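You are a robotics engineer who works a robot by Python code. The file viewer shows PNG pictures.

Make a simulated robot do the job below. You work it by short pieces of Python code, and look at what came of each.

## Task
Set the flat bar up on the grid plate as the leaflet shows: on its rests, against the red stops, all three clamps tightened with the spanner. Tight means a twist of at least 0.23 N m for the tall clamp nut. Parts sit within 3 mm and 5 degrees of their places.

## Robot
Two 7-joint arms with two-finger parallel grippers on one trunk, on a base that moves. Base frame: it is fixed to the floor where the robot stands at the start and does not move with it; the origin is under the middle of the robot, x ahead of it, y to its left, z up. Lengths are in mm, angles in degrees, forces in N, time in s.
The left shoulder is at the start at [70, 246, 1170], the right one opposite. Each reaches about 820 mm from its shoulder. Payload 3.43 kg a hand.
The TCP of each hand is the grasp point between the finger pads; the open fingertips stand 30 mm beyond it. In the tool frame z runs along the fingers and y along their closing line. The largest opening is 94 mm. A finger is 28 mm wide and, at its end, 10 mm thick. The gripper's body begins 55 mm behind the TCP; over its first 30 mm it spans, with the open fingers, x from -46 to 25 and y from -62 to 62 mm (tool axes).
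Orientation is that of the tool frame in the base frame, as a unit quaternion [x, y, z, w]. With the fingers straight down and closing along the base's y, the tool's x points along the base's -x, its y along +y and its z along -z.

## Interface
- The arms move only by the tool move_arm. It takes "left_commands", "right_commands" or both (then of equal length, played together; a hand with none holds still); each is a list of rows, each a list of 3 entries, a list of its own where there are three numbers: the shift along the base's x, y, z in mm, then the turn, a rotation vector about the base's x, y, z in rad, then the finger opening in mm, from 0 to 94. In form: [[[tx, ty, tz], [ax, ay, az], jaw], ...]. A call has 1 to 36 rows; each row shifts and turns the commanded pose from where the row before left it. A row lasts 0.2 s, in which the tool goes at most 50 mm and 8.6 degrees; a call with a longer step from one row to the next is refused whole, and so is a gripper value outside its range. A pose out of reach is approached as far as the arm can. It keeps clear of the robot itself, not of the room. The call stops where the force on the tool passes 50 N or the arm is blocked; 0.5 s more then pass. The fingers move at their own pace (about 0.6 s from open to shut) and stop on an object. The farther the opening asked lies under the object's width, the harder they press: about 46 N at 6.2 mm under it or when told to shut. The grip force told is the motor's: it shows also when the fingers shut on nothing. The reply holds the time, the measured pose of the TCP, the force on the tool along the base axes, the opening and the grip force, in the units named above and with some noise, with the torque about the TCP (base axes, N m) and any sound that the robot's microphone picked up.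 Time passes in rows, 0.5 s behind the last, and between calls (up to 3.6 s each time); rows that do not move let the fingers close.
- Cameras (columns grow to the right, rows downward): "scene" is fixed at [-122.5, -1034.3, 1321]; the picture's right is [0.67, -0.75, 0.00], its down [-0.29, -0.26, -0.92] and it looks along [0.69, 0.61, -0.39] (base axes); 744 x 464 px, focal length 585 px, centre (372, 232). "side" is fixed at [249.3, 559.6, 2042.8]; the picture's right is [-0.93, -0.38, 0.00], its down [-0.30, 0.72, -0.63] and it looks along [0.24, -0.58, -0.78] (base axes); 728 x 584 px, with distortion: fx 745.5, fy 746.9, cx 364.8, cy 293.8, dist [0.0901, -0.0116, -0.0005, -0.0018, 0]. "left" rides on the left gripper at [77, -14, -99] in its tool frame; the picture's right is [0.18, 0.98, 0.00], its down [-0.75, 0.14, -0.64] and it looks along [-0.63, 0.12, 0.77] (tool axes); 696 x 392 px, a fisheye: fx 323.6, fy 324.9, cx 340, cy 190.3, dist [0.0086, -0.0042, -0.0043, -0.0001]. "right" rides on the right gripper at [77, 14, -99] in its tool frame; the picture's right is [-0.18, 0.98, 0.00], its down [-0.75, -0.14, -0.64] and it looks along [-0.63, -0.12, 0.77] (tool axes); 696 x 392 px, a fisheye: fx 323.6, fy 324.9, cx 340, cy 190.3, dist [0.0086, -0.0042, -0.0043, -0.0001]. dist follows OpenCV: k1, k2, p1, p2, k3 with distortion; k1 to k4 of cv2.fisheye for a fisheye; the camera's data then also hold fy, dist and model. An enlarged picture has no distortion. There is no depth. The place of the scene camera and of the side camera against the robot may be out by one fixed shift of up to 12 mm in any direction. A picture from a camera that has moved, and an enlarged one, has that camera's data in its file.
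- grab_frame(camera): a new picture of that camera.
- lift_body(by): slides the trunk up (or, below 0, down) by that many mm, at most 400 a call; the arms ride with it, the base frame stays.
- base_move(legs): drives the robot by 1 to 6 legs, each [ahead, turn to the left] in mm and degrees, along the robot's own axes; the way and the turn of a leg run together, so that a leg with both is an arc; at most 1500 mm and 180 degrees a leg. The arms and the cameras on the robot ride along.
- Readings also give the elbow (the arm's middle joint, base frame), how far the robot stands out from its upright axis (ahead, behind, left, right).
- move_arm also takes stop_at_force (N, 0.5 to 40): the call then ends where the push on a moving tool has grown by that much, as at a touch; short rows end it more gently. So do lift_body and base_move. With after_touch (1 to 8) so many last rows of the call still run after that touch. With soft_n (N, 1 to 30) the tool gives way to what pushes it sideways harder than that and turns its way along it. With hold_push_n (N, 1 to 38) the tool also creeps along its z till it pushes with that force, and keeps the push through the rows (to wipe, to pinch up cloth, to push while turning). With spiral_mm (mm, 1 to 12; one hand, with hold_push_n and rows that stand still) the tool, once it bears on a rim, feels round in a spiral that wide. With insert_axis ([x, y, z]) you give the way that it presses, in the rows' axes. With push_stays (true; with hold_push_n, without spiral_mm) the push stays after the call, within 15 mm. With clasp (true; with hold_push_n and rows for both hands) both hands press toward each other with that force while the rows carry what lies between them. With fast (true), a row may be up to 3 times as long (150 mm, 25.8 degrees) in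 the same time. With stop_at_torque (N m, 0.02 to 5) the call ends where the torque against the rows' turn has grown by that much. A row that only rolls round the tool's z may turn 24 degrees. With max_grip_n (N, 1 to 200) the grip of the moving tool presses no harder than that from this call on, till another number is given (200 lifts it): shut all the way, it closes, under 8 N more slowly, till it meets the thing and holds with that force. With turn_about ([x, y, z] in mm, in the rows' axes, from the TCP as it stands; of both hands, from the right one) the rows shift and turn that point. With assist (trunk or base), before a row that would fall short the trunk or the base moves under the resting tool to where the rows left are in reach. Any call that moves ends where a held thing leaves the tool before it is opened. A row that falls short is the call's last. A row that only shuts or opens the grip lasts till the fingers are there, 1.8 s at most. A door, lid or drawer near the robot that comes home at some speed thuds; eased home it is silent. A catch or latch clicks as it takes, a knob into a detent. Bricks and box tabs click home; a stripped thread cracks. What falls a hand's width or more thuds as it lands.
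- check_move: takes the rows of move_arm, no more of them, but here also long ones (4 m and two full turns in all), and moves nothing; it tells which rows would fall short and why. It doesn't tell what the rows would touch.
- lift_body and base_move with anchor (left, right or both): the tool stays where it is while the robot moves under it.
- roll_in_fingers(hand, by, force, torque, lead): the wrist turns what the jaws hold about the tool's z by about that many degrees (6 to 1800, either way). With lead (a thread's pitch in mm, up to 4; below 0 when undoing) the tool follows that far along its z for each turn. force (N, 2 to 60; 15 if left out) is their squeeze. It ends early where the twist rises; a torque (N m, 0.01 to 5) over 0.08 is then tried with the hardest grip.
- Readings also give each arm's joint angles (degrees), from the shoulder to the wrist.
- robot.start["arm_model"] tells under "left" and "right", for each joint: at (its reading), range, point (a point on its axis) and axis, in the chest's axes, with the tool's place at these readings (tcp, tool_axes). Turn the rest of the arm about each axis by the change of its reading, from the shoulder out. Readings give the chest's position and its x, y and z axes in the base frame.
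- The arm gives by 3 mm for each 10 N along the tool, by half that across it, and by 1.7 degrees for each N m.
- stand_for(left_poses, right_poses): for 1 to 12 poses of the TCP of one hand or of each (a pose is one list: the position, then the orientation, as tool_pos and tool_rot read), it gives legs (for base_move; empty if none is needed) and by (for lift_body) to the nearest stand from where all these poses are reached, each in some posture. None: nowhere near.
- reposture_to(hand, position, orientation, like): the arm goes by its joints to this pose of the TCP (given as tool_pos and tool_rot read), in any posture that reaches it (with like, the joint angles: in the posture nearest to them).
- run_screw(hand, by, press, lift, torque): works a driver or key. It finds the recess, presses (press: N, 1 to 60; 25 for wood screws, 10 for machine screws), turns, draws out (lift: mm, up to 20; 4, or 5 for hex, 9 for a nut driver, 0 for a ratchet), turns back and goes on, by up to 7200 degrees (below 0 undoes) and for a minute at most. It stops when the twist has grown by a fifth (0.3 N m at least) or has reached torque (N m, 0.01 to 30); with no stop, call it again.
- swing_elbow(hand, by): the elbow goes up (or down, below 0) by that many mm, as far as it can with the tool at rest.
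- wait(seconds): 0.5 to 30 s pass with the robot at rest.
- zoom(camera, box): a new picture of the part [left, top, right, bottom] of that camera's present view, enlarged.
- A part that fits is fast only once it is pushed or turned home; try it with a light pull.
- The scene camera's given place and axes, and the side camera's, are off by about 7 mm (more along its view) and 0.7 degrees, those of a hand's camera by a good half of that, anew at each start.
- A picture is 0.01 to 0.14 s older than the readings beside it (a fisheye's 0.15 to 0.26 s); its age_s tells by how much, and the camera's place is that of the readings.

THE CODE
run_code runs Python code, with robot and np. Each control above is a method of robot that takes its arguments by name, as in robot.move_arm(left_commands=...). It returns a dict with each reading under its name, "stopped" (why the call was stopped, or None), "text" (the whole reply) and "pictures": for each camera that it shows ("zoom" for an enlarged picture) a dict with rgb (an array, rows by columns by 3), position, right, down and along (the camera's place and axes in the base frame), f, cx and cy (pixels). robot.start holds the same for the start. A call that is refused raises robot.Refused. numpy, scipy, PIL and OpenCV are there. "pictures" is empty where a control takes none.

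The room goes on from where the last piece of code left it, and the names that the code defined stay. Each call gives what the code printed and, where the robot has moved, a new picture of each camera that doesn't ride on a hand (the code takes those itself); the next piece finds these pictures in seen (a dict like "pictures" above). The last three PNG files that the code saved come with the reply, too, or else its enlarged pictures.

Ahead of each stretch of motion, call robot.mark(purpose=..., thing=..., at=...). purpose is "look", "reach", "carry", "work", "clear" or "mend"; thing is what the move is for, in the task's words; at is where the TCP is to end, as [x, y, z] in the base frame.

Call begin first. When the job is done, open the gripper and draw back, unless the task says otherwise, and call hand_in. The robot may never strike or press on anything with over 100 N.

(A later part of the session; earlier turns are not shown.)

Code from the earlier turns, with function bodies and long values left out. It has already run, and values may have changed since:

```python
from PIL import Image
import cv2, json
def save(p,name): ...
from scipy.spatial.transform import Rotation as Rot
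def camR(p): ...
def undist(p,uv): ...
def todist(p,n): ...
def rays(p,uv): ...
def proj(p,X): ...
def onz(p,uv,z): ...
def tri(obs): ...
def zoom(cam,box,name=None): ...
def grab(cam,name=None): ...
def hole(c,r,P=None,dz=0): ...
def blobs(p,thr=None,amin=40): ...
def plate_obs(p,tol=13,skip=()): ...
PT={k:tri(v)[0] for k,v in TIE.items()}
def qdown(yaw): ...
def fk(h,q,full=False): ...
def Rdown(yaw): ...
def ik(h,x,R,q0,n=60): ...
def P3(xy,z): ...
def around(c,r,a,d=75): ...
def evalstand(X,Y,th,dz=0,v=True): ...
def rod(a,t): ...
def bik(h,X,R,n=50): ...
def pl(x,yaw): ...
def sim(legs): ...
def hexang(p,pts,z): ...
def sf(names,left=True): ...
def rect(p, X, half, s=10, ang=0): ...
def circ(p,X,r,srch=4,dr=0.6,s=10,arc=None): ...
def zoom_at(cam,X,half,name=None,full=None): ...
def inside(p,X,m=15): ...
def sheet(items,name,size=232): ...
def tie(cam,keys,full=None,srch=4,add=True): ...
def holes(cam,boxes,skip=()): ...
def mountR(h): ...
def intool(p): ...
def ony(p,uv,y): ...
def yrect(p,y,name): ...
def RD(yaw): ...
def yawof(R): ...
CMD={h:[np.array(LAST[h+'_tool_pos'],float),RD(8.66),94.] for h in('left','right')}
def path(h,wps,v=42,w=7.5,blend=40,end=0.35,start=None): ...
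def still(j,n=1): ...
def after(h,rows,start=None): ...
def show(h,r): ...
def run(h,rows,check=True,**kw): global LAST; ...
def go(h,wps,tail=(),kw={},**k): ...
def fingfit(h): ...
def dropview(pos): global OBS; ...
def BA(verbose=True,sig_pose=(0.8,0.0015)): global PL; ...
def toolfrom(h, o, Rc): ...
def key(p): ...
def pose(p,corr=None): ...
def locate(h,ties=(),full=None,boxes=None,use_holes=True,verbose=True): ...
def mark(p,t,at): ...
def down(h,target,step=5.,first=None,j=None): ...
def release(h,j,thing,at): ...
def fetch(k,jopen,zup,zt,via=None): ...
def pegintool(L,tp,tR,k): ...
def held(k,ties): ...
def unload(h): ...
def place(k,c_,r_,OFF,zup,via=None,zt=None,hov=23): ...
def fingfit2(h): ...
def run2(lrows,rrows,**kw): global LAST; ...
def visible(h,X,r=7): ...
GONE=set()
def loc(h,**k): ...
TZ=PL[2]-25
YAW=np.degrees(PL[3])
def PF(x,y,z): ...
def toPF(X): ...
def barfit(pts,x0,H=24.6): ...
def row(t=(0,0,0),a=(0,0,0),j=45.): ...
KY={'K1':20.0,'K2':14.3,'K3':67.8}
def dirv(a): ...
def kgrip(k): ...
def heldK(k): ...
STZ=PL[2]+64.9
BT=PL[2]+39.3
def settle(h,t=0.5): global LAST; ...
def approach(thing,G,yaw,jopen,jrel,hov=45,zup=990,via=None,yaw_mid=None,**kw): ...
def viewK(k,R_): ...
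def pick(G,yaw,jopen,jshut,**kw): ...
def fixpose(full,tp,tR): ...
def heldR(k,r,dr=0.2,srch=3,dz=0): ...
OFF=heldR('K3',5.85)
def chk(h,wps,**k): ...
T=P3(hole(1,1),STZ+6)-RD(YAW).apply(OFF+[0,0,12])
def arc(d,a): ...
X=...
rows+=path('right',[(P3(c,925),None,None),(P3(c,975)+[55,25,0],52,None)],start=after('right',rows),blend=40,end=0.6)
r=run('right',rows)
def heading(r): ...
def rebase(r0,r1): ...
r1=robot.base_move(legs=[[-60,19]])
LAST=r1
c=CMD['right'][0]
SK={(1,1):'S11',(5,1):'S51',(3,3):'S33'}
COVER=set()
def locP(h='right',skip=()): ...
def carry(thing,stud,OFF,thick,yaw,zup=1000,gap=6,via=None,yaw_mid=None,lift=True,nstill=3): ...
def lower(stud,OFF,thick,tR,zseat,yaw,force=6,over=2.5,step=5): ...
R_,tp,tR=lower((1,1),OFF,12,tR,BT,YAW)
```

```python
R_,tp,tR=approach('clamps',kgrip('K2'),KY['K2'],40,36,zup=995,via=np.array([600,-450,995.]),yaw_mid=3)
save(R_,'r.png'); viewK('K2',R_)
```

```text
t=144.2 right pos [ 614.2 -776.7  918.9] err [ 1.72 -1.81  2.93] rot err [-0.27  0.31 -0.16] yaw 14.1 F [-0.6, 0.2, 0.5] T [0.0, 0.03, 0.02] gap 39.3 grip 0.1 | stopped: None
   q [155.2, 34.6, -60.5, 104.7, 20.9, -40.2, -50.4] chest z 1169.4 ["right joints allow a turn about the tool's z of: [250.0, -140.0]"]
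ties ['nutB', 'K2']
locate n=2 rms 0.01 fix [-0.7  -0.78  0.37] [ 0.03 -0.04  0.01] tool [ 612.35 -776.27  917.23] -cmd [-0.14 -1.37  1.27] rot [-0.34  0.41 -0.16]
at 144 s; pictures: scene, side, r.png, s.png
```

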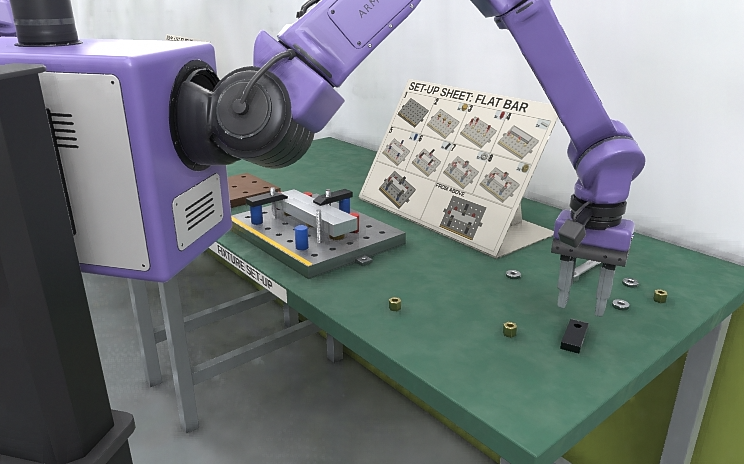

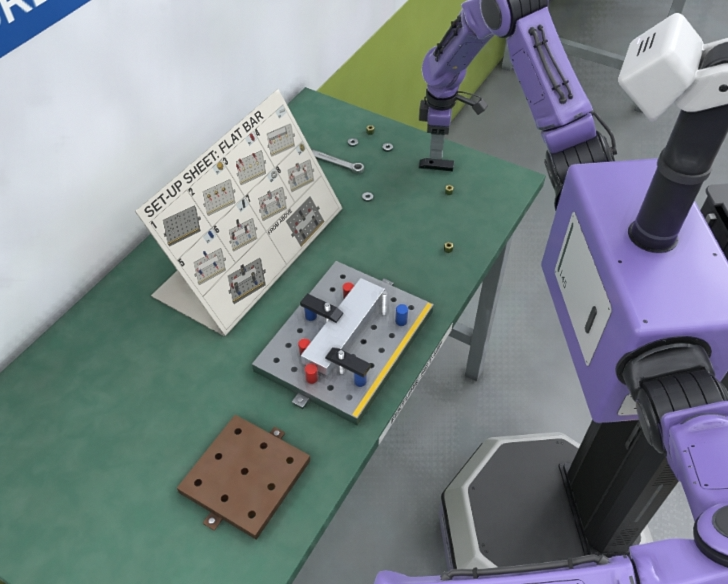

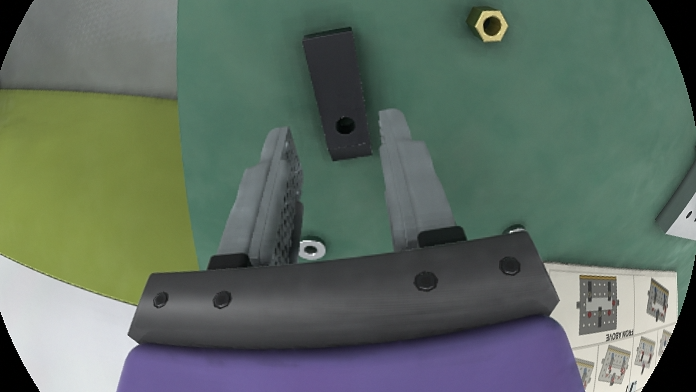

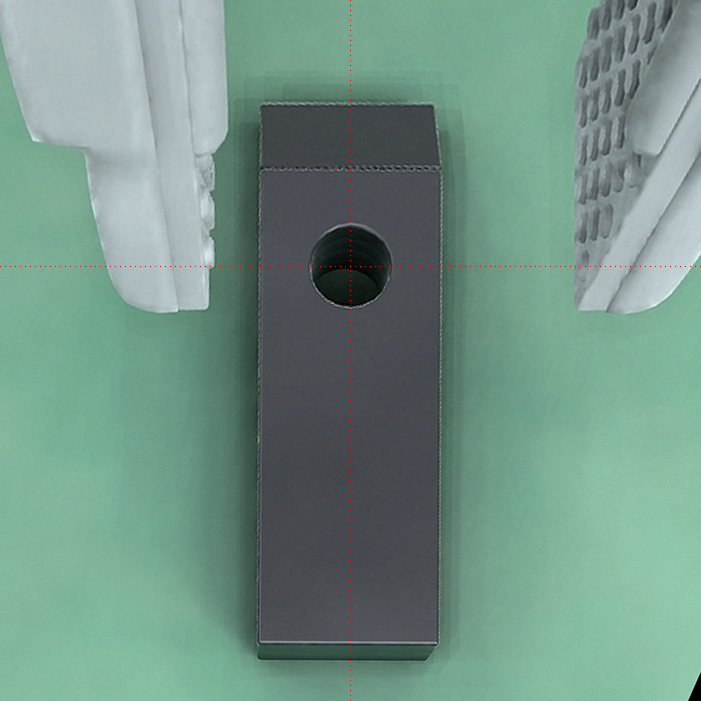

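```python
CMD['right'][1]=tR
r=pick(kgrip('K2'),14.1,37,18)
OFF=heldR('K2',5.85); GONE.add('K2'); assert 23<r['right_finger_gap']<27 and abs(OFF[1])<1
R_,tp,tR,B=carry('clamps',(5,1),OFF,12,YAW,zup=997)
assert np.linalg.norm((B-hole(5,1))[:2])<3.5 and B[2]>STZ+2
R_,tp,tR=lower((5,1),OFF,12,tR,BT,YAW)
zc=zoom_at('scene',P3(hole(5,1),BT),50,'z1.png')
```

```text
t=146.2 right pos [ 612.3 -774.3  872. ] err [-0.18  0.59  1.03] rot err [ 0.13 -0.1   0.04] yaw 14.1 F [-1.0, -0.4, 0.7] T [0.0, -0.03, -0.04] gap 25.3 grip 45.2 | stopped: None
   q [151.4, 41.1, -57.0, 102.8, 19.2, -33.9, -52.3] chest z 1169.4 ["right joints allow a turn about the tool's z of: [250.0, -140.0]"]
locate n=1 rms 0.01 fix [-0.76 -0.02  0.48] [-0.   -0.02 -0.01] tool [ 612.05 -774.44  871.23] -cmd [-0.43  0.45  0.26] rot [ 0.05 -0.08  0.1 ]
K2 ['nutB'] [0.05 0.4  0.  ] 5.7 tcp z 33.26 in tool [-10.42  -0.16  21.42]
t=150.3 right pos [ 548.4 -295.5  967. ] err [ 1.51 -0.35 -0.29] rot err [ 0.44 -0.26  0.45] yaw -7.6 F [0.3, -0.7, -1.7] T [0.01, 0.0, -0.04] gap 25.3 grip 45.2 | stopped: None
   q [159.1, -11.5, 7.4, 126.2, 24.8, -36.8, 43.1] chest z 1170.2 ["right joints allow a turn about the tool's z of: [30.0, -300.0]"]
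locate n=5 rms 0.03 fix [-0.31  0.27  0.33] [-0.04 -0.06  0.05] tool [ 547.58 -295.83  965.94] -cmd [ 0.69 -0.68 -1.34] rot [ 0.26 -0.41  0.42]
bottom of hole vs stud top [ 0.94 -0.45  4.72]
t=152.6 right pos [ 545.7 -295.2  936.8] err [-1.19 -0.05  3.61] rot err [-0.11  0.01 -0.  ] yaw -8.0 F [0.1, 0.0, -2.3] T [-0.02, -0.03, 0.04] gap 25.3 grip 45.5 | stopped: stopped in row 7 (right hand): the force on the tool changed by as much as was asked; the commanded pose now lies on the row's line, as far along as the tool got
   q [153.6, -12.2, 7.4, 125.4, 24.4, -32.0, 41.9] chest z 1170.1 ["right joints allow a turn about the tool's z of: [20.0, -300.0]", "stopped in row 7 (right hand): the force on the tool changed by as much as was asked; the commanded pose now lies on the row's line, as far along as the tool got"]
locate n=6 rms 0.12 fix [-0.74  0.78  0.97] [ 0.11  0.1  -0.11] tool [ 546.6  -294.77  936.04] -cmd [ 0.9   0.43 -0.76] rot [0.02 0.08 0.06]
bottom vs seat [-0.34  0.4   0.33]
at 153 s; pictures: scene, side, s.png, z1.png
```

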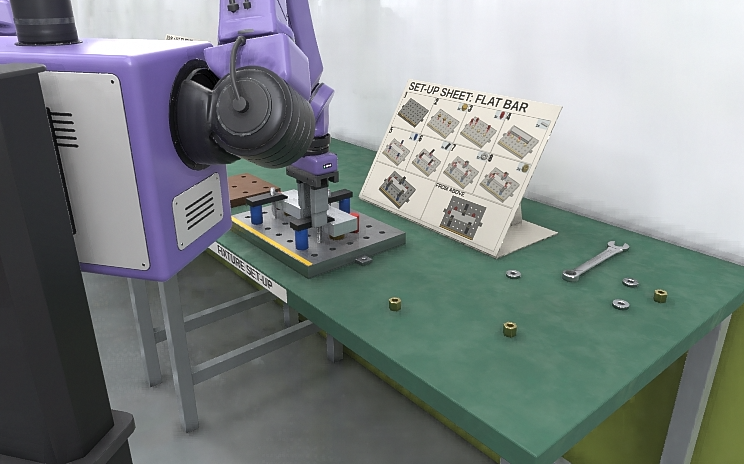

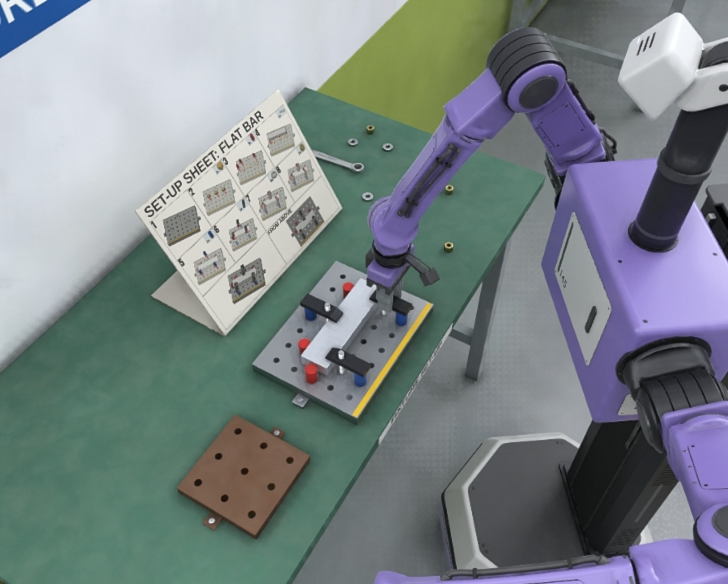

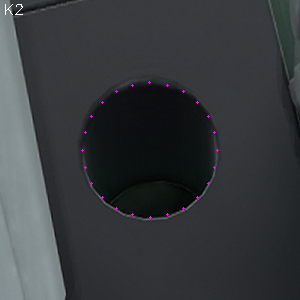

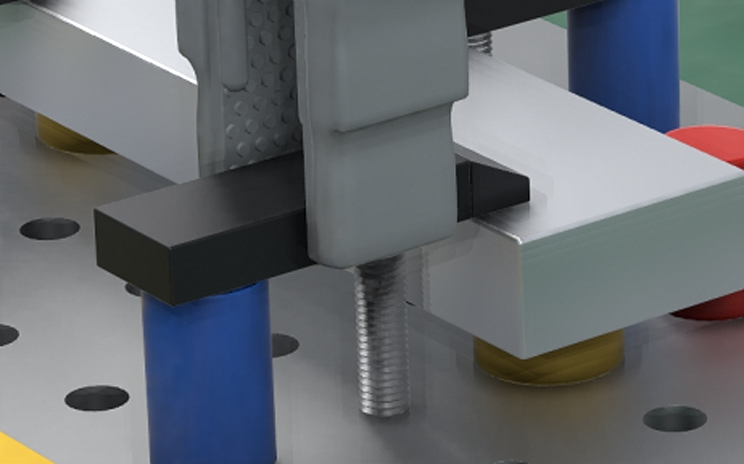

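```python
def wgrip(k): return P3(PT[k],TZ+31.4)
R_,tp,tR=approach('washers',wgrip('W1'),YAW,38,36,hov=35,zup=985)
CMD['right'][1]=tR; save(R_,'r.png')
z=zoom_at('right',PT['W1'],25,'z1.png',full=R_); it=[]
for r0 in(12.25,5.9):
    W,rr,s=circ(z,PT['W1'],r0,2,dr=0.8); print(W-PT['W1'],rr); it.append((z,W,rr,''))
sheet(it,'s.png',300); print(PT['W1'][2]-TZ)
```

```text
t=156.2 right pos [ 722.2 -612.7  906.8] err [1.32 0.09 2.43] rot err [-0.22  0.13 -0.  ] yaw -8.0 F [0.3, 0.4, 0.4] T [0.0, -0.01, 0.0] gap 37.3 grip 0.1 | stopped: None
   q [142.9, 30.1, -30.4, 97.7, 6.6, -42.0, 8.7] chest z 1170.2 ["right joints allow a turn about the tool's z of: [200.0, -230.0]"]
ties ['W1', 'W2']
locate n=2 rms 0.02 fix [-0.49 -0.47 -0.93] [ 0.03 -0.1   0.14] tool [ 720.96 -612.55  907.01] -cmd [0.08 0.24 2.64] rot [-0.17  0.14 -0.06]
[-0.05  0.    0.  ] 12.399999999999999
[-0.1  0.   0. ] 5.45
5.532631000528227
at 156 s; pictures: scene, side, r.png, z1.png, s.png
```

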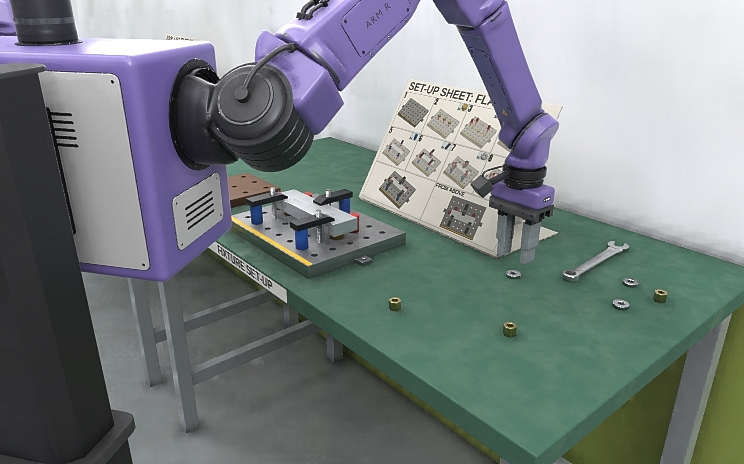

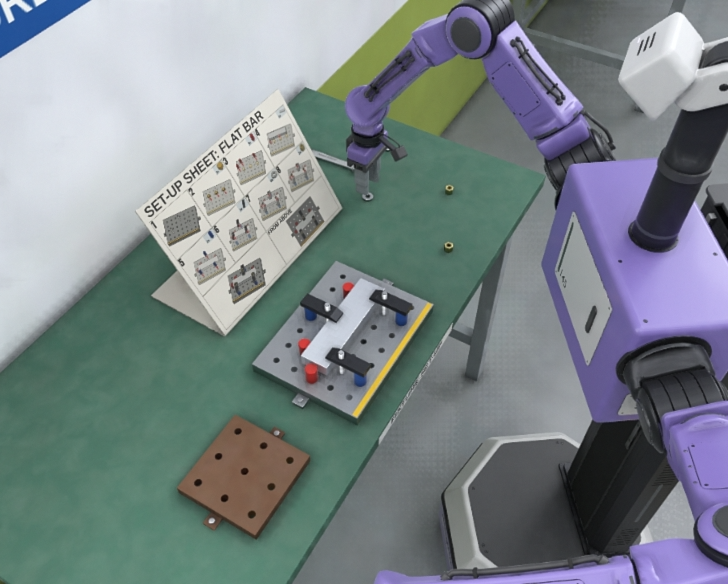

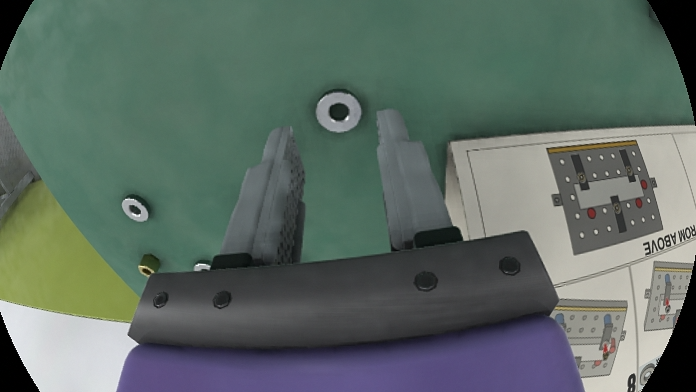

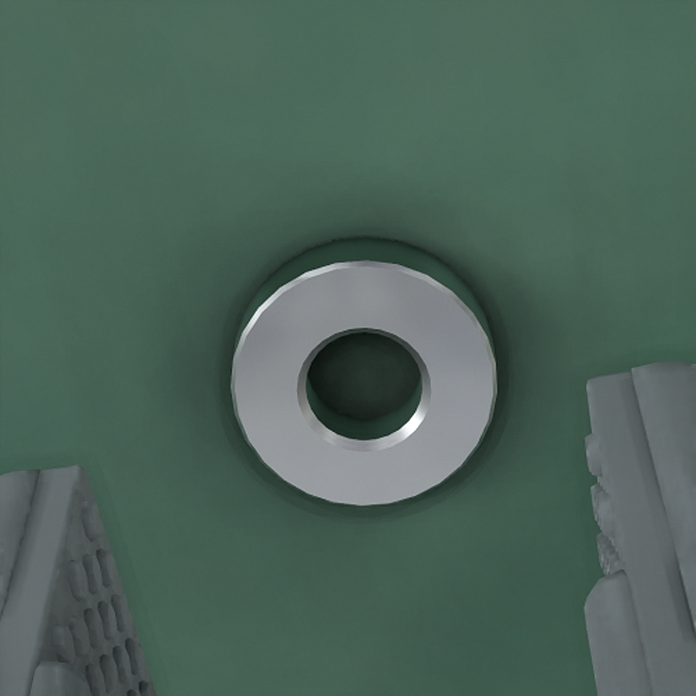

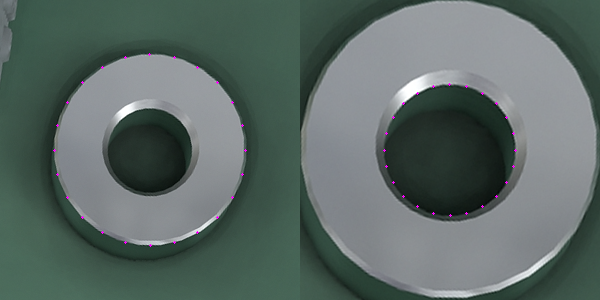

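```python
r=pick(wgrip('W1'),YAW,36,17)
OFF=heldR('W1',12.3,dr=0.3); GONE.add('W1'); assert 22<r['right_finger_gap']<26 and abs(OFF[1])<1 and OFF[2]<27.5
WT=5.6
R_,tp,tR,B=carry('washers',(3,3),OFF,WT,YAW,zup=990,gap=5)
z=zoom_at('right',tp+tR.apply(OFF),25,'z1.png',full=R_); X=tp+tR.apply(OFF); W,rr,s=circ(z,X,12.3,2,dr=0.3); print('in hand now',tR.inv().apply(W-tp),rr)
zc=zoom_at('scene',P3(hole(3,3),STZ),40,'z2.png')
```

```text
t=158.2 right pos [ 722.1 -613.6  870.7] err [ 1.22 -0.81  1.33] rot err [-0.01 -0.11  0.11] yaw -7.9 F [0.1, 0.3, -0.1] T [0.01, -0.03, 0.01] gap 33.9 grip 7.6 | stopped: stopped in row 7 (right hand): the force on the tool passed its limit at 70 N (the readings are from after the stop); the commanded pose is now the measured one
   q [137.5, 32.9, -27.9, 96.0, 5.6, -37.4, 7.0] chest z 1170.2 ["right joints allow a turn about the tool's z of: [200.0, -230.0]", 'stops so far: 1, the hardest at 70 N', 'stopped in row 7 (right hand): the force on the tool passed its limit at 70 N (the readings are from after the stop); the commanded pose is now the measured one']
locate n=1 rms 0.01 fix [-0.43 -0.57 -0.24] [ 0.02 -0.03  0.02] tool [ 720.92 -612.62  870.1 ] -cmd [-1.18  0.98 -0.6 ] rot [-0.02 -0.07  0.03]
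W1 ['W2'] [ 1.75 -0.3   0.  ] 12.45 tcp z 32.14 in tool [-1.73 -0.22 26.61]
Traceback (most recent call last):
  File "code74", line 3, in <module>
    OFF=heldR('W1',12.3,dr=0.3); GONE.add('W1'); assert 22<r['right_finger_gap']<26 and abs(OFF[1])<1 and OFF[2]<27.5
                                                        ^^^^^^^^^^^^^^^^^^^^^^^^^^^^^^^^^^^^^^^^^^^^^^^^^^^^^^^^^^^^^
AssertionError
at 159 s; hardest force stop 70 N; pictures: scene, side, z1.png, s.png
```

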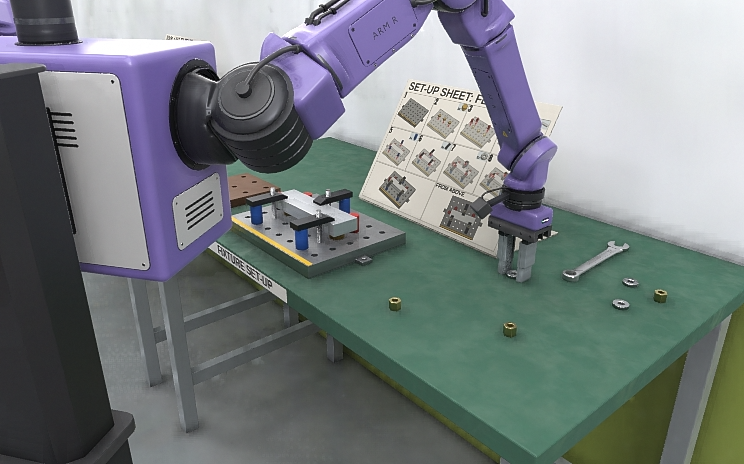

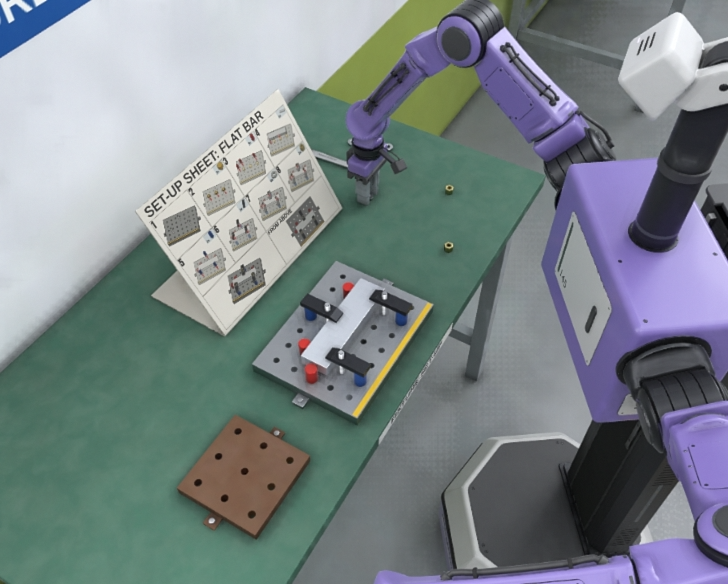

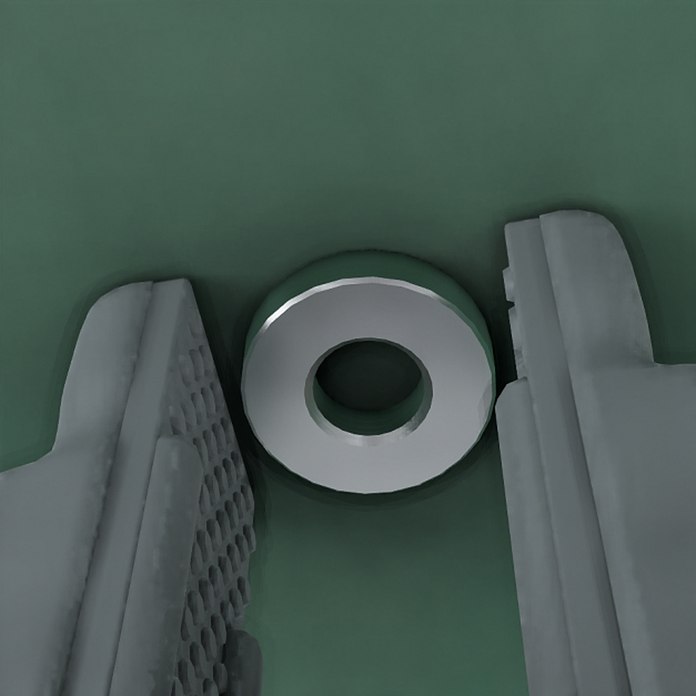

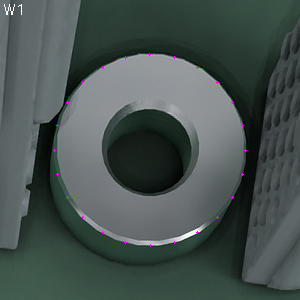

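```python
GONE.discard('W1')
R_,tp,tR=locate('right',['W1','W2']); print('tcp over bench',tp[2]-TZ, 'reading',LAST['right_tool_pos'])
zc=zoom('scene',[490,252,545,292],'z1.png')
im=zc['rgb'].copy()
for y in(-1,1):
    for x in(-13.6,13.6):
        for d in(0.57,10):
            for zz,col in((30,[255,0,0]),):
                uv=proj(zc,tp+tR.apply([x,y*(17+d),zz]))[0]; cv2.circle(im,(int(uv[0]),int(uv[1])),2,col,-1)
uv=proj(zc,PT['W1'])[0]; cv2.circle(im,(int(uv[0]),int(uv[1])),2,[255,0,255],-1)
Image.fromarray(im).save('s.png'); zs=zoom_at('side',PT['W1'],45,'z2.png')
```

```text
locate n=2 rms 0.02 fix [-0.21 -1.31 -1.24] [ 0.04 -0.07  0.12] tool [ 721.1  -612.58  870.36] -cmd [0.18 0.04 0.26] rot [ 0.05 -0.05 -0.02]
tcp over bench 32.39297558689407 reading [722.1, -613.6, 870.7]
at 159 s; pictures: z1.png, s.png, z2.png
```

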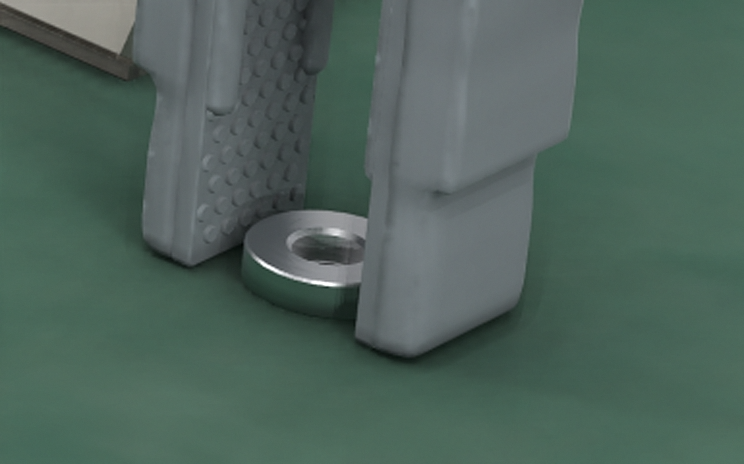

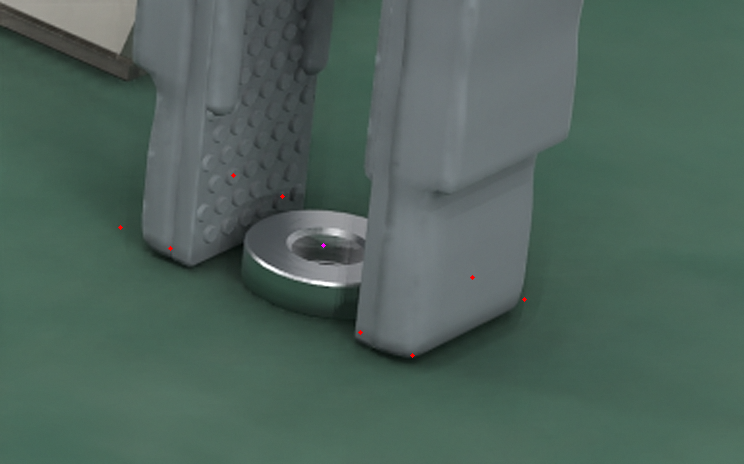

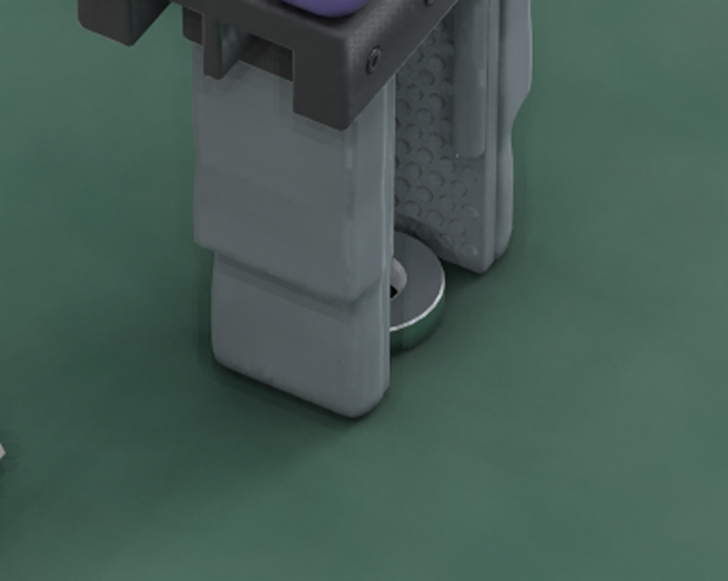

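```python
CMD['right'][0]=tp.copy(); CMD['right'][1]=RD(YAW); CMD['right'][2]=34.
mark('mend','washers',tp+[0,0,0.5])
r=run('right',[row((0,0,0.5),j=34),row(j=34),row(j=17)],stop_at_force=12)
OFF=heldR('W1',12.3,dr=0.3)
zc=zoom('scene',[490,252,545,292],'z2.png')
```

```text
t=160.0 right pos [ 723.  -613.3  870.9] err [ 1.9  -0.72  0.04] rot err [ 0.11 -0.01 -0.  ] yaw -8.0 F [0.1, 0.9, -0.4] T [0.0, 0.01, 0.0] gap 23.6 grip 45.6 | stopped: None
   q [137.5, 33.0, -27.8, 95.7, 5.7, -37.9, 7.1] chest z 1170.2 ["right joints allow a turn about the tool's z of: [200.0, -230.0]", 'stops so far: 1, the hardest at 70 N']
locate n=1 rms 0.01 fix [-1.04 -1.56 -0.48] [ 0.04 -0.05  0.04] tool [ 721.41 -613.34  870.  ] -cmd [ 0.32 -0.76 -0.85] rot [ 0.   -0.03  0.05]
W1 ['W2'] [ 0.15 -0.8   0.  ] 12.45 tcp z 32.04 in tool [ 0.35 -0.31 26.51]
at 160 s; pictures: scene, side, z1.png, s.png, z2.png
```

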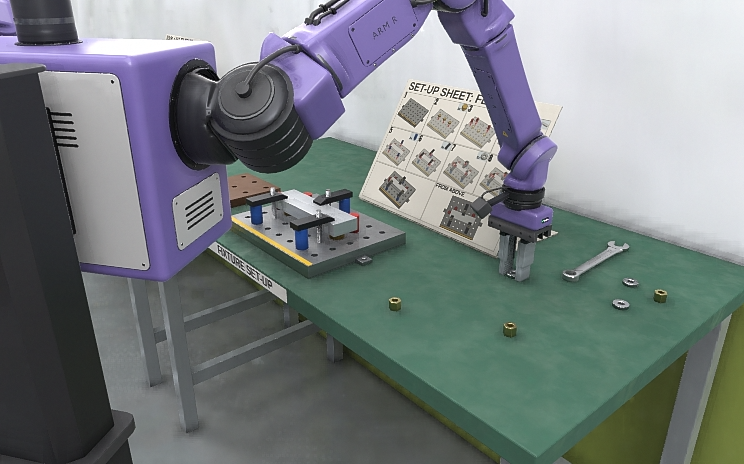

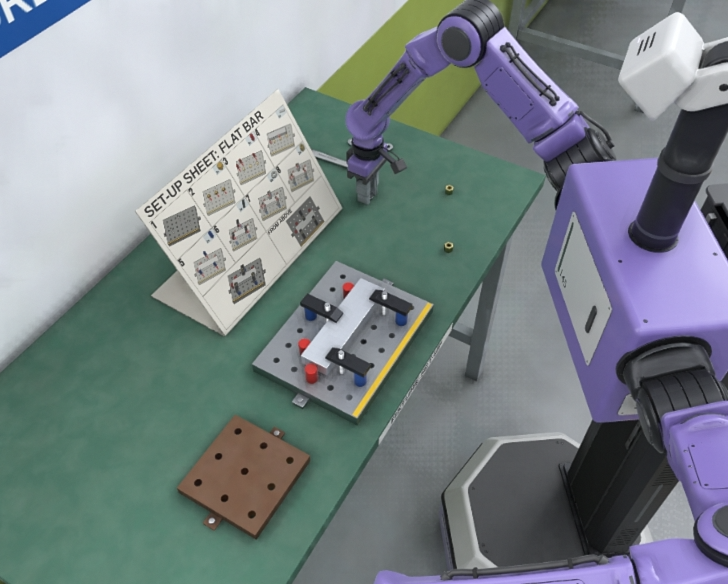

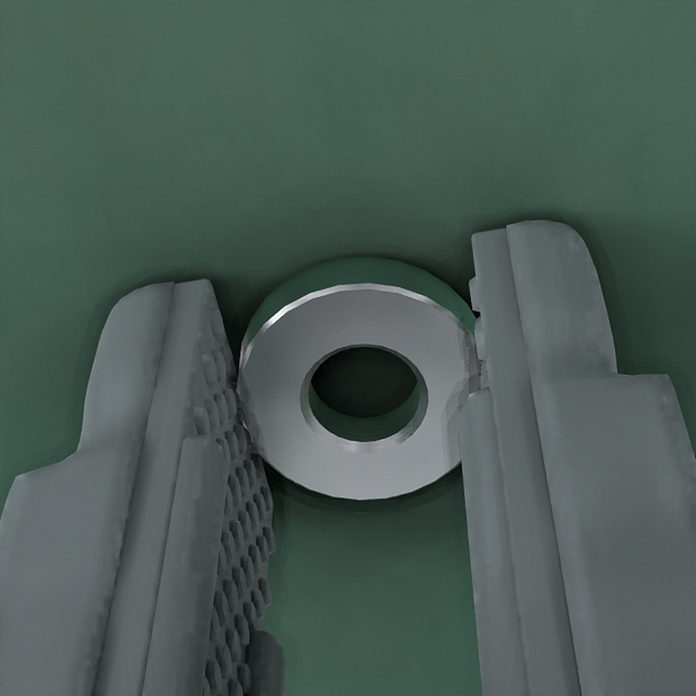

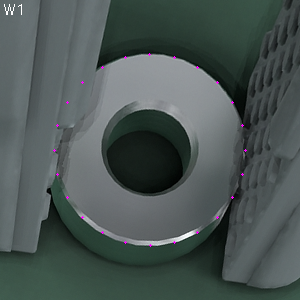

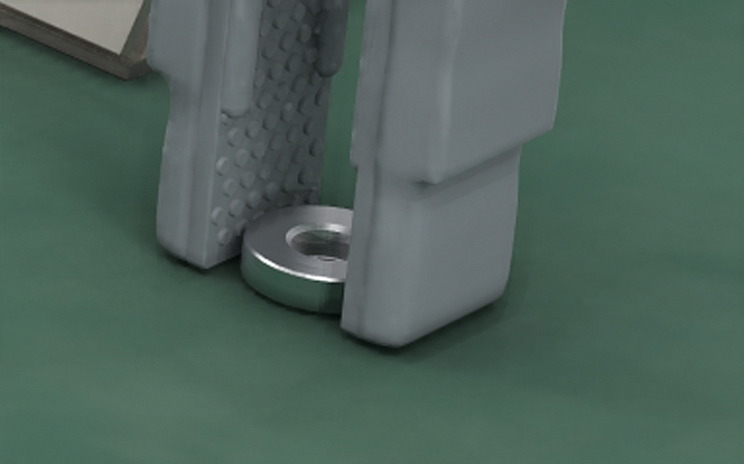

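```python
GONE.add('W1'); WT=5.6; OFF=np.array([0.6,-0.25,26.1])
R_,tp,tR,B=carry('washers',(3,3),OFF,WT,YAW,zup=990,gap=5)
def inhand(R_,tp,tR,OFF,r,name='z1.png'):
    X=tp+tR.apply(OFF); z=zoom_at('right',X,24,name,full=R_); W,rr,s=circ(z,X,r,2,dr=0.3)
    o,_=pose(z); W2=o+(W-o)*r/rr; print('in hand',tR.inv().apply(W-tp),'r',round(rr,2),'by size',tR.inv().apply(W2-tp)); return z,W
z,W=inhand(R_,tp,tR,OFF,12.4)
zc=zoom_at('scene',P3(hole(3,3),STZ+5),35,'z2.png'); zs=zoom_at('side',P3(hole(3,3),STZ),45,'z3.png')
```

```text
t=163.5 right pos [ 648.2 -228.7  965.1] err [-0.   -0.15  0.53] rot err [ 0.12  0.11 -0.  ] yaw -8.0 F [1.0, 0.6, -0.3] T [0.01, 0.04, 0.04] gap 23.6 grip 44.9 | stopped: None
   q [141.6, -10.8, 3.6, 96.9, 22.6, -51.4, 52.6] chest z 1171.0 ["right joints allow a turn about the tool's z of: [30.0, -290.0]", 'stops so far: 1, the hardest at 70 N']
locate n=8 rms 0.02 fix [ 0.27 -0.06  1.7 ] [-0.02 -0.06  0.14] tool [ 648.74 -229.19  965.04] -cmd [ 0.54 -0.65  0.47] rot [ 0.15 -0.04  0.02]
bottom of hole vs stud top [ 0.56 -0.56  5.47]
in hand [ 0.26 -0.15 26.1 ] r 12.1 by size [-1.68 -0.51 29.17]
at 164 s; pictures: scene, side, z1.png, z2.png, z3.png
```

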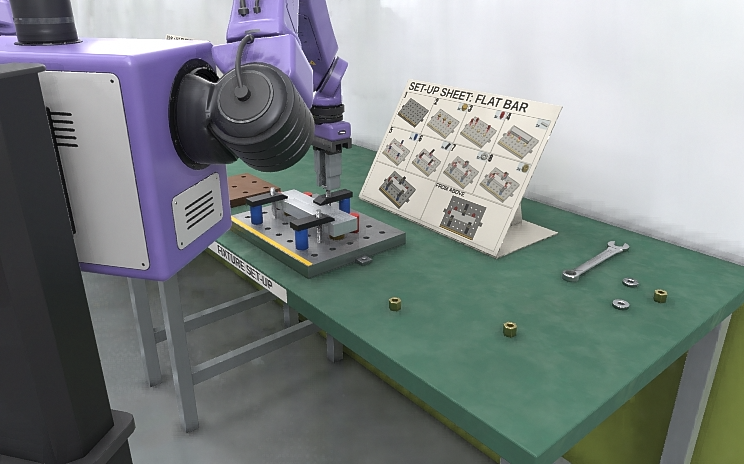

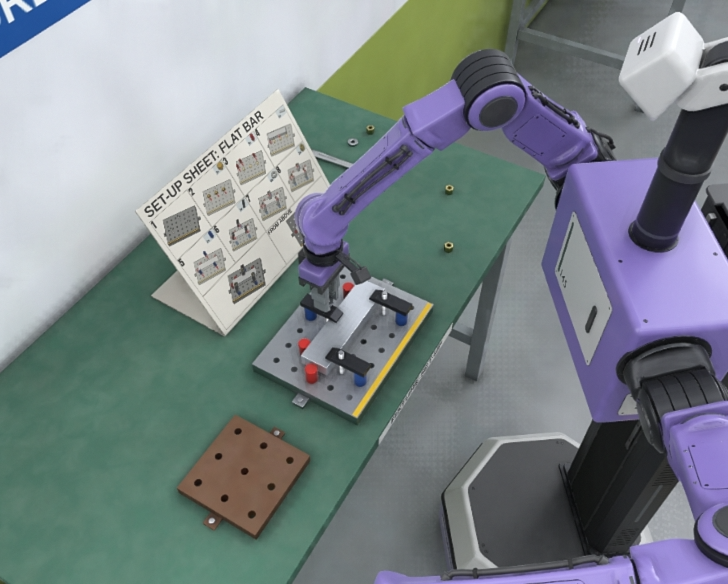

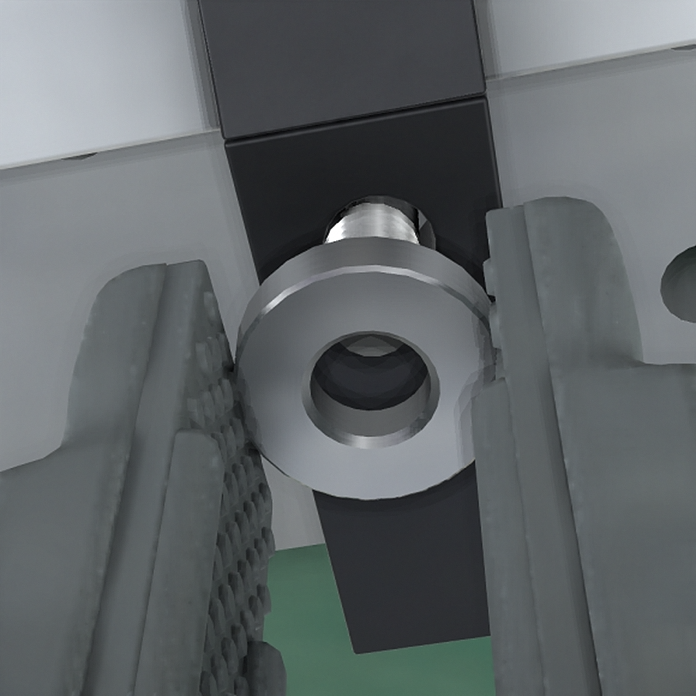

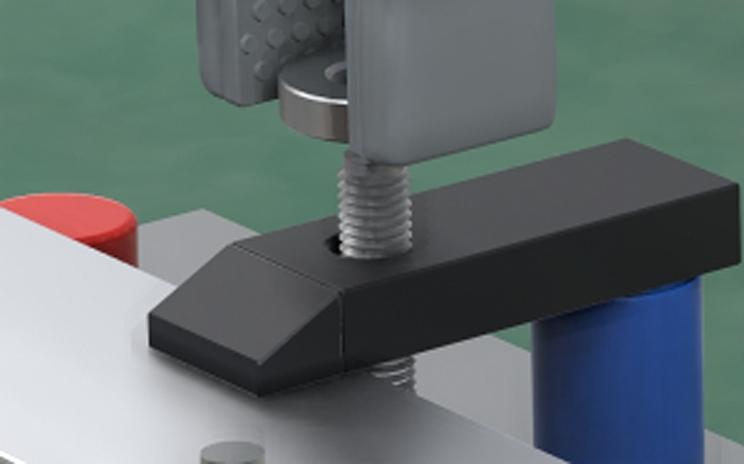

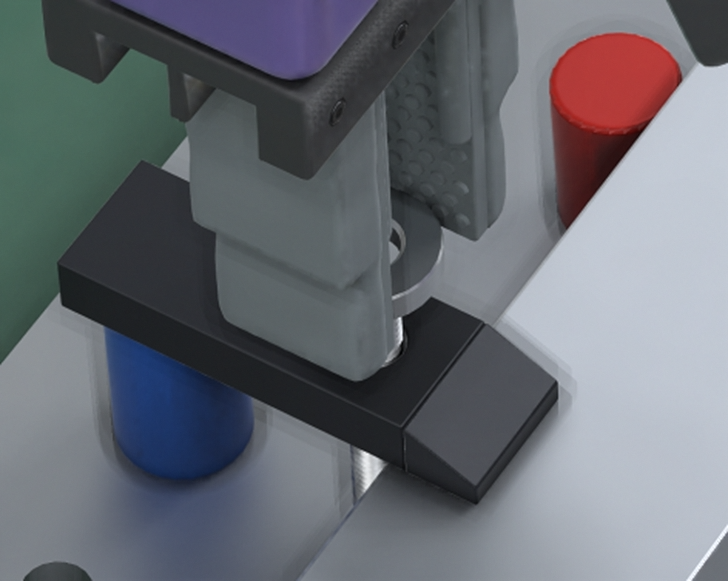

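```python
def overlay(p,circles,name,scale=1):
    im=p['rgb'].copy()
    for X,r,col in circles:
        for uv in proj(p,np.array([X+[r*np.cos(t),r*np.sin(t),0] for t in np.linspace(0,6.283,48,endpoint=False)])): cv2.circle(im,(int(round(uv[0])),int(round(uv[1]))),1,col,-1)
    Image.fromarray(im).save(name)
Wt=tp+tR.apply([0.5,-0.2,26.1]); S=P3(hole(3,3),STZ)
cs=[(Wt-[0,0,.5],12.5,[255,0,255]),(Wt-[0,0,5.1],12.5,[255,255,0]),(S,4,[0,255,255]),(S-[0,0,12],5,[0,255,255])]
overlay(zc,cs,'s1.png');overlay(zs,cs,'s2.png');overlay(z,cs,'s3.png')
```

```text
at 164 s; pictures: s1.png, s2.png, s3.png
```

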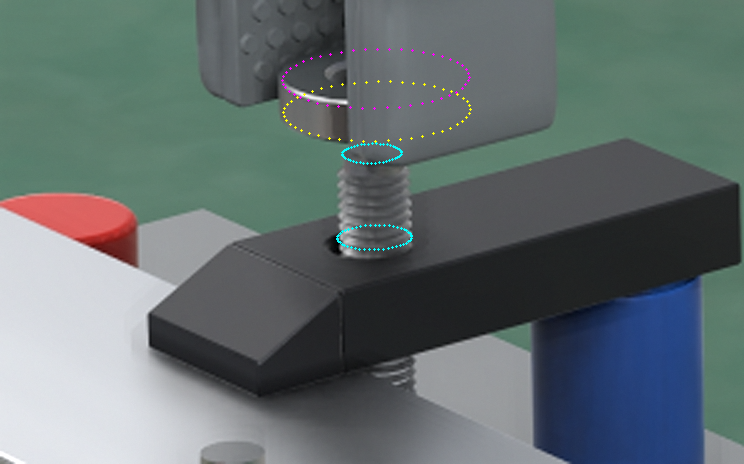

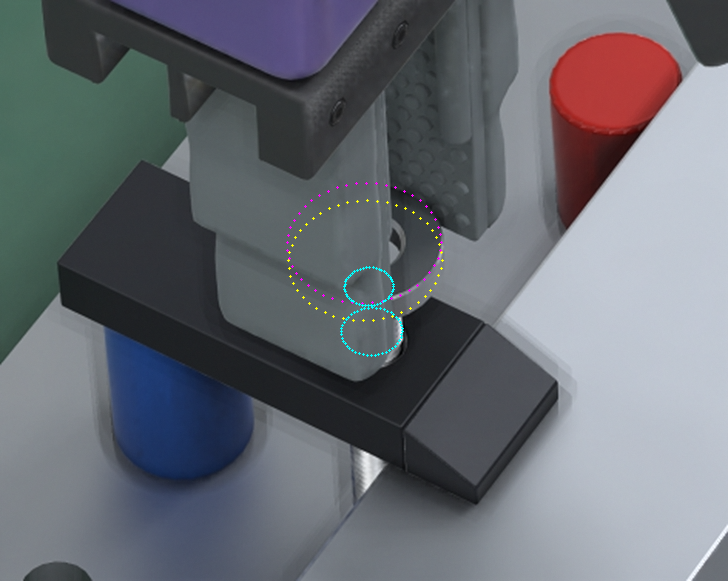

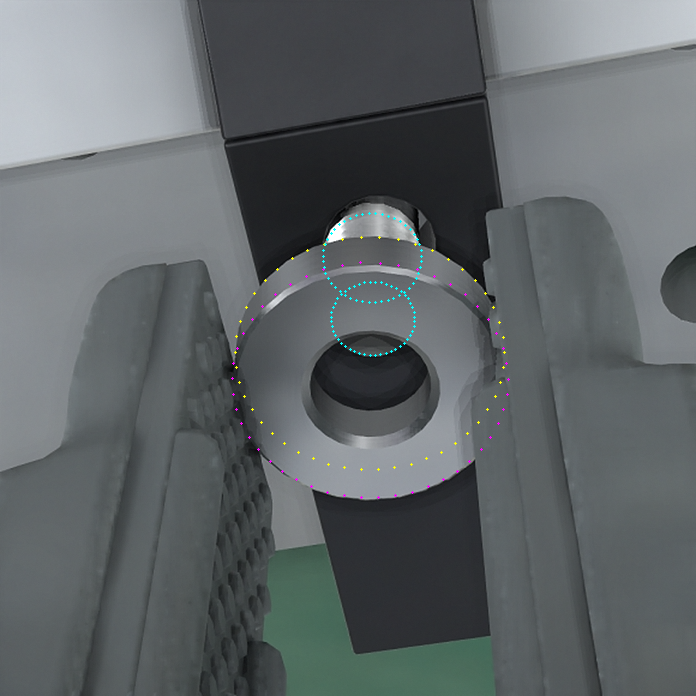

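```python
OFF=np.array([0.85,-0.15,25.7]); CT=BT+12
R_,tp,tR=lower((3,3),OFF,WT,tR,CT,YAW,force=5,over=-0.6,step=4)
zc=zoom_at('scene',P3(hole(3,3),STZ-5),35,'z2.png'); z,W=inhand(R_,tp,tR,OFF,12.4)
```

```text
t=165.1 right pos [ 648.3 -227.7  946.4] err [-0.13  0.98  0.23] rot err [ 0.11 -0.01 -0.  ] yaw -8.0 F [-0.4, -0.4, 1.6] T [0.02, 0.0, 0.02] gap 23.6 grip 45.1 | stopped: None
   q [139.0, -11.2, 3.4, 96.5, 22.1, -48.9, 51.7] chest z 1171.1 ["right joints allow a turn about the tool's z of: [30.0, -290.0]", 'stops so far: 1, the hardest at 70 N']
locate n=7 rms 0.02 fix [-0.94 -0.67  0.23] [ 0.04 -0.02  0.04] tool [ 648.43 -228.2   946.66] -cmd [-0.01  0.48  0.49] rot [ 0.07 -0.07  0.13]
bottom vs seat [0.03 0.51 1.09]
in hand [ 0.85 -0.15 25.7 ] r 12.35 by size [ 0.54 -0.21 26.2 ]
at 165 s; pictures: scene, side, z2.png, z1.png
```

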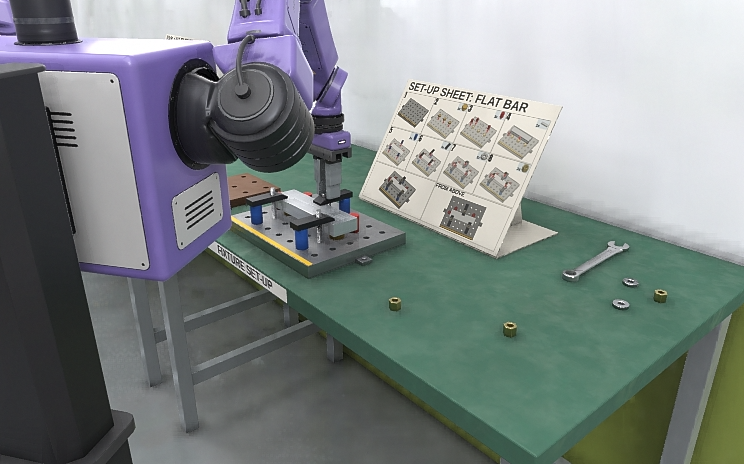

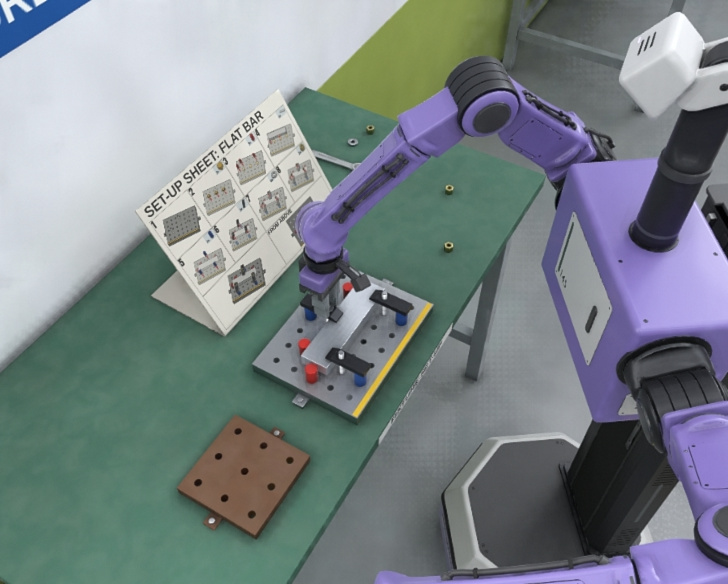

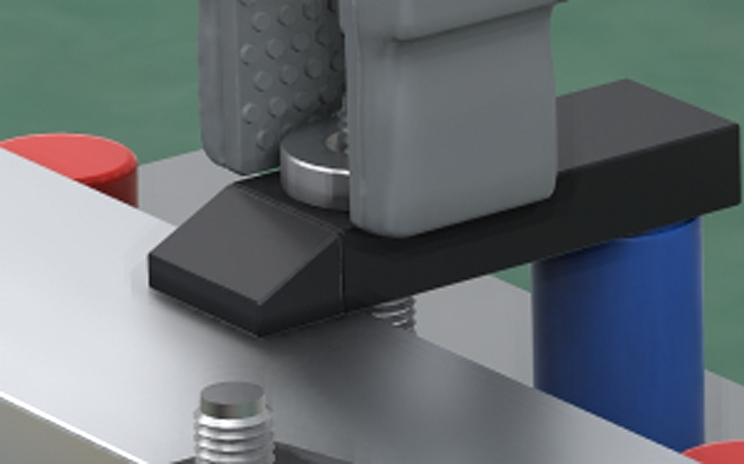

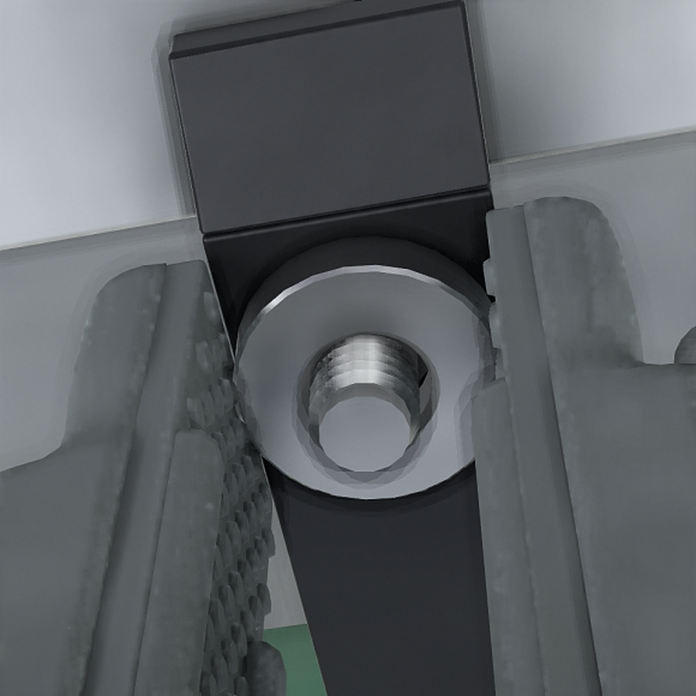

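```python
def wgrip(k): return P3(PT[k],TZ+33.0)
def gpick(G,yaw,tR,jopen,jshut):
    h='right'; CMD[h][1]=tR; d=G-CMD[h][0]; rows=[]
    fr=np.array([0.25,0.25,0.22,0.16,0.08,0.04])
    for i,f in enumerate(fr): rows.append(row([d[0]*(i<2)/2,d[1]*(i<2)/2,d[2]*f],(RD(yaw)*tR.inv()).as_rotvec()*(i==0),jopen))
    return run(h,rows+still(jopen,2)+still(jshut),stop_at_force=10)
R_,tp,tR=approach('washers',wgrip('W2'),YAW,36,33,hov=20,zup=990,via=np.array([680,-560,985.]))
r=gpick(wgrip('W2'),YAW,tR,36,17)
assert not r['stopped']
OFF=heldR('W2',12.35,dr=0.2); zc=zoom_at('scene',PT['W2'],35,'z2.png')
```

```text
t=169.9 right pos [ 740.5 -793.5  890. ] err [-0.45 -1.31 -0.97] rot err [-0.24 -0.21  0.11] yaw -7.9 F [-1.3, -0.5, 0.0] T [0.01, -0.02, -0.03] gap 35.5 grip 0.0 | stopped: None
   q [144.0, 55.1, -35.8, 70.3, 0.0, -56.6, -0.7] chest z 1170.5 ["right joints allow a turn about the tool's z of: [200.0, -190.0]", 'stops so far: 1, the hardest at 70 N']
ties ['W2']
locate n=1 rms 0.01 fix [-0.97 -1.04 -0.13] [ 0.03 -0.03 -0.01] tool [ 739.8  -792.95  889.92] -cmd [-1.15 -0.77 -1.05] rot [-0.19 -0.24  0.09]
t=172.1 right pos [ 742.  -791.2  870.6] err [ 1.05  0.99 -0.37] rot err [0.25 0.33 0.11] yaw -7.9 F [-0.1, -0.6, -0.4] T [0.0, -0.01, 0.01] gap 23.7 grip 27.8 | stopped: None
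   q [140.1, 57.0, -32.6, 68.5, -0.3, -56.1, -0.9] chest z 1170.5 ["right joints allow a turn about the tool's z of: [200.0, -190.0]", 'stops so far: 1, the hardest at 70 N']
nothing seen
W2 [] [0.45 0.6  0.  ] 12.4 tcp z 33.22 in tool [ 0.07 -0.13 27.5 ]
at 172 s; pictures: scene, side, z1.png, s.png, z2.png
```

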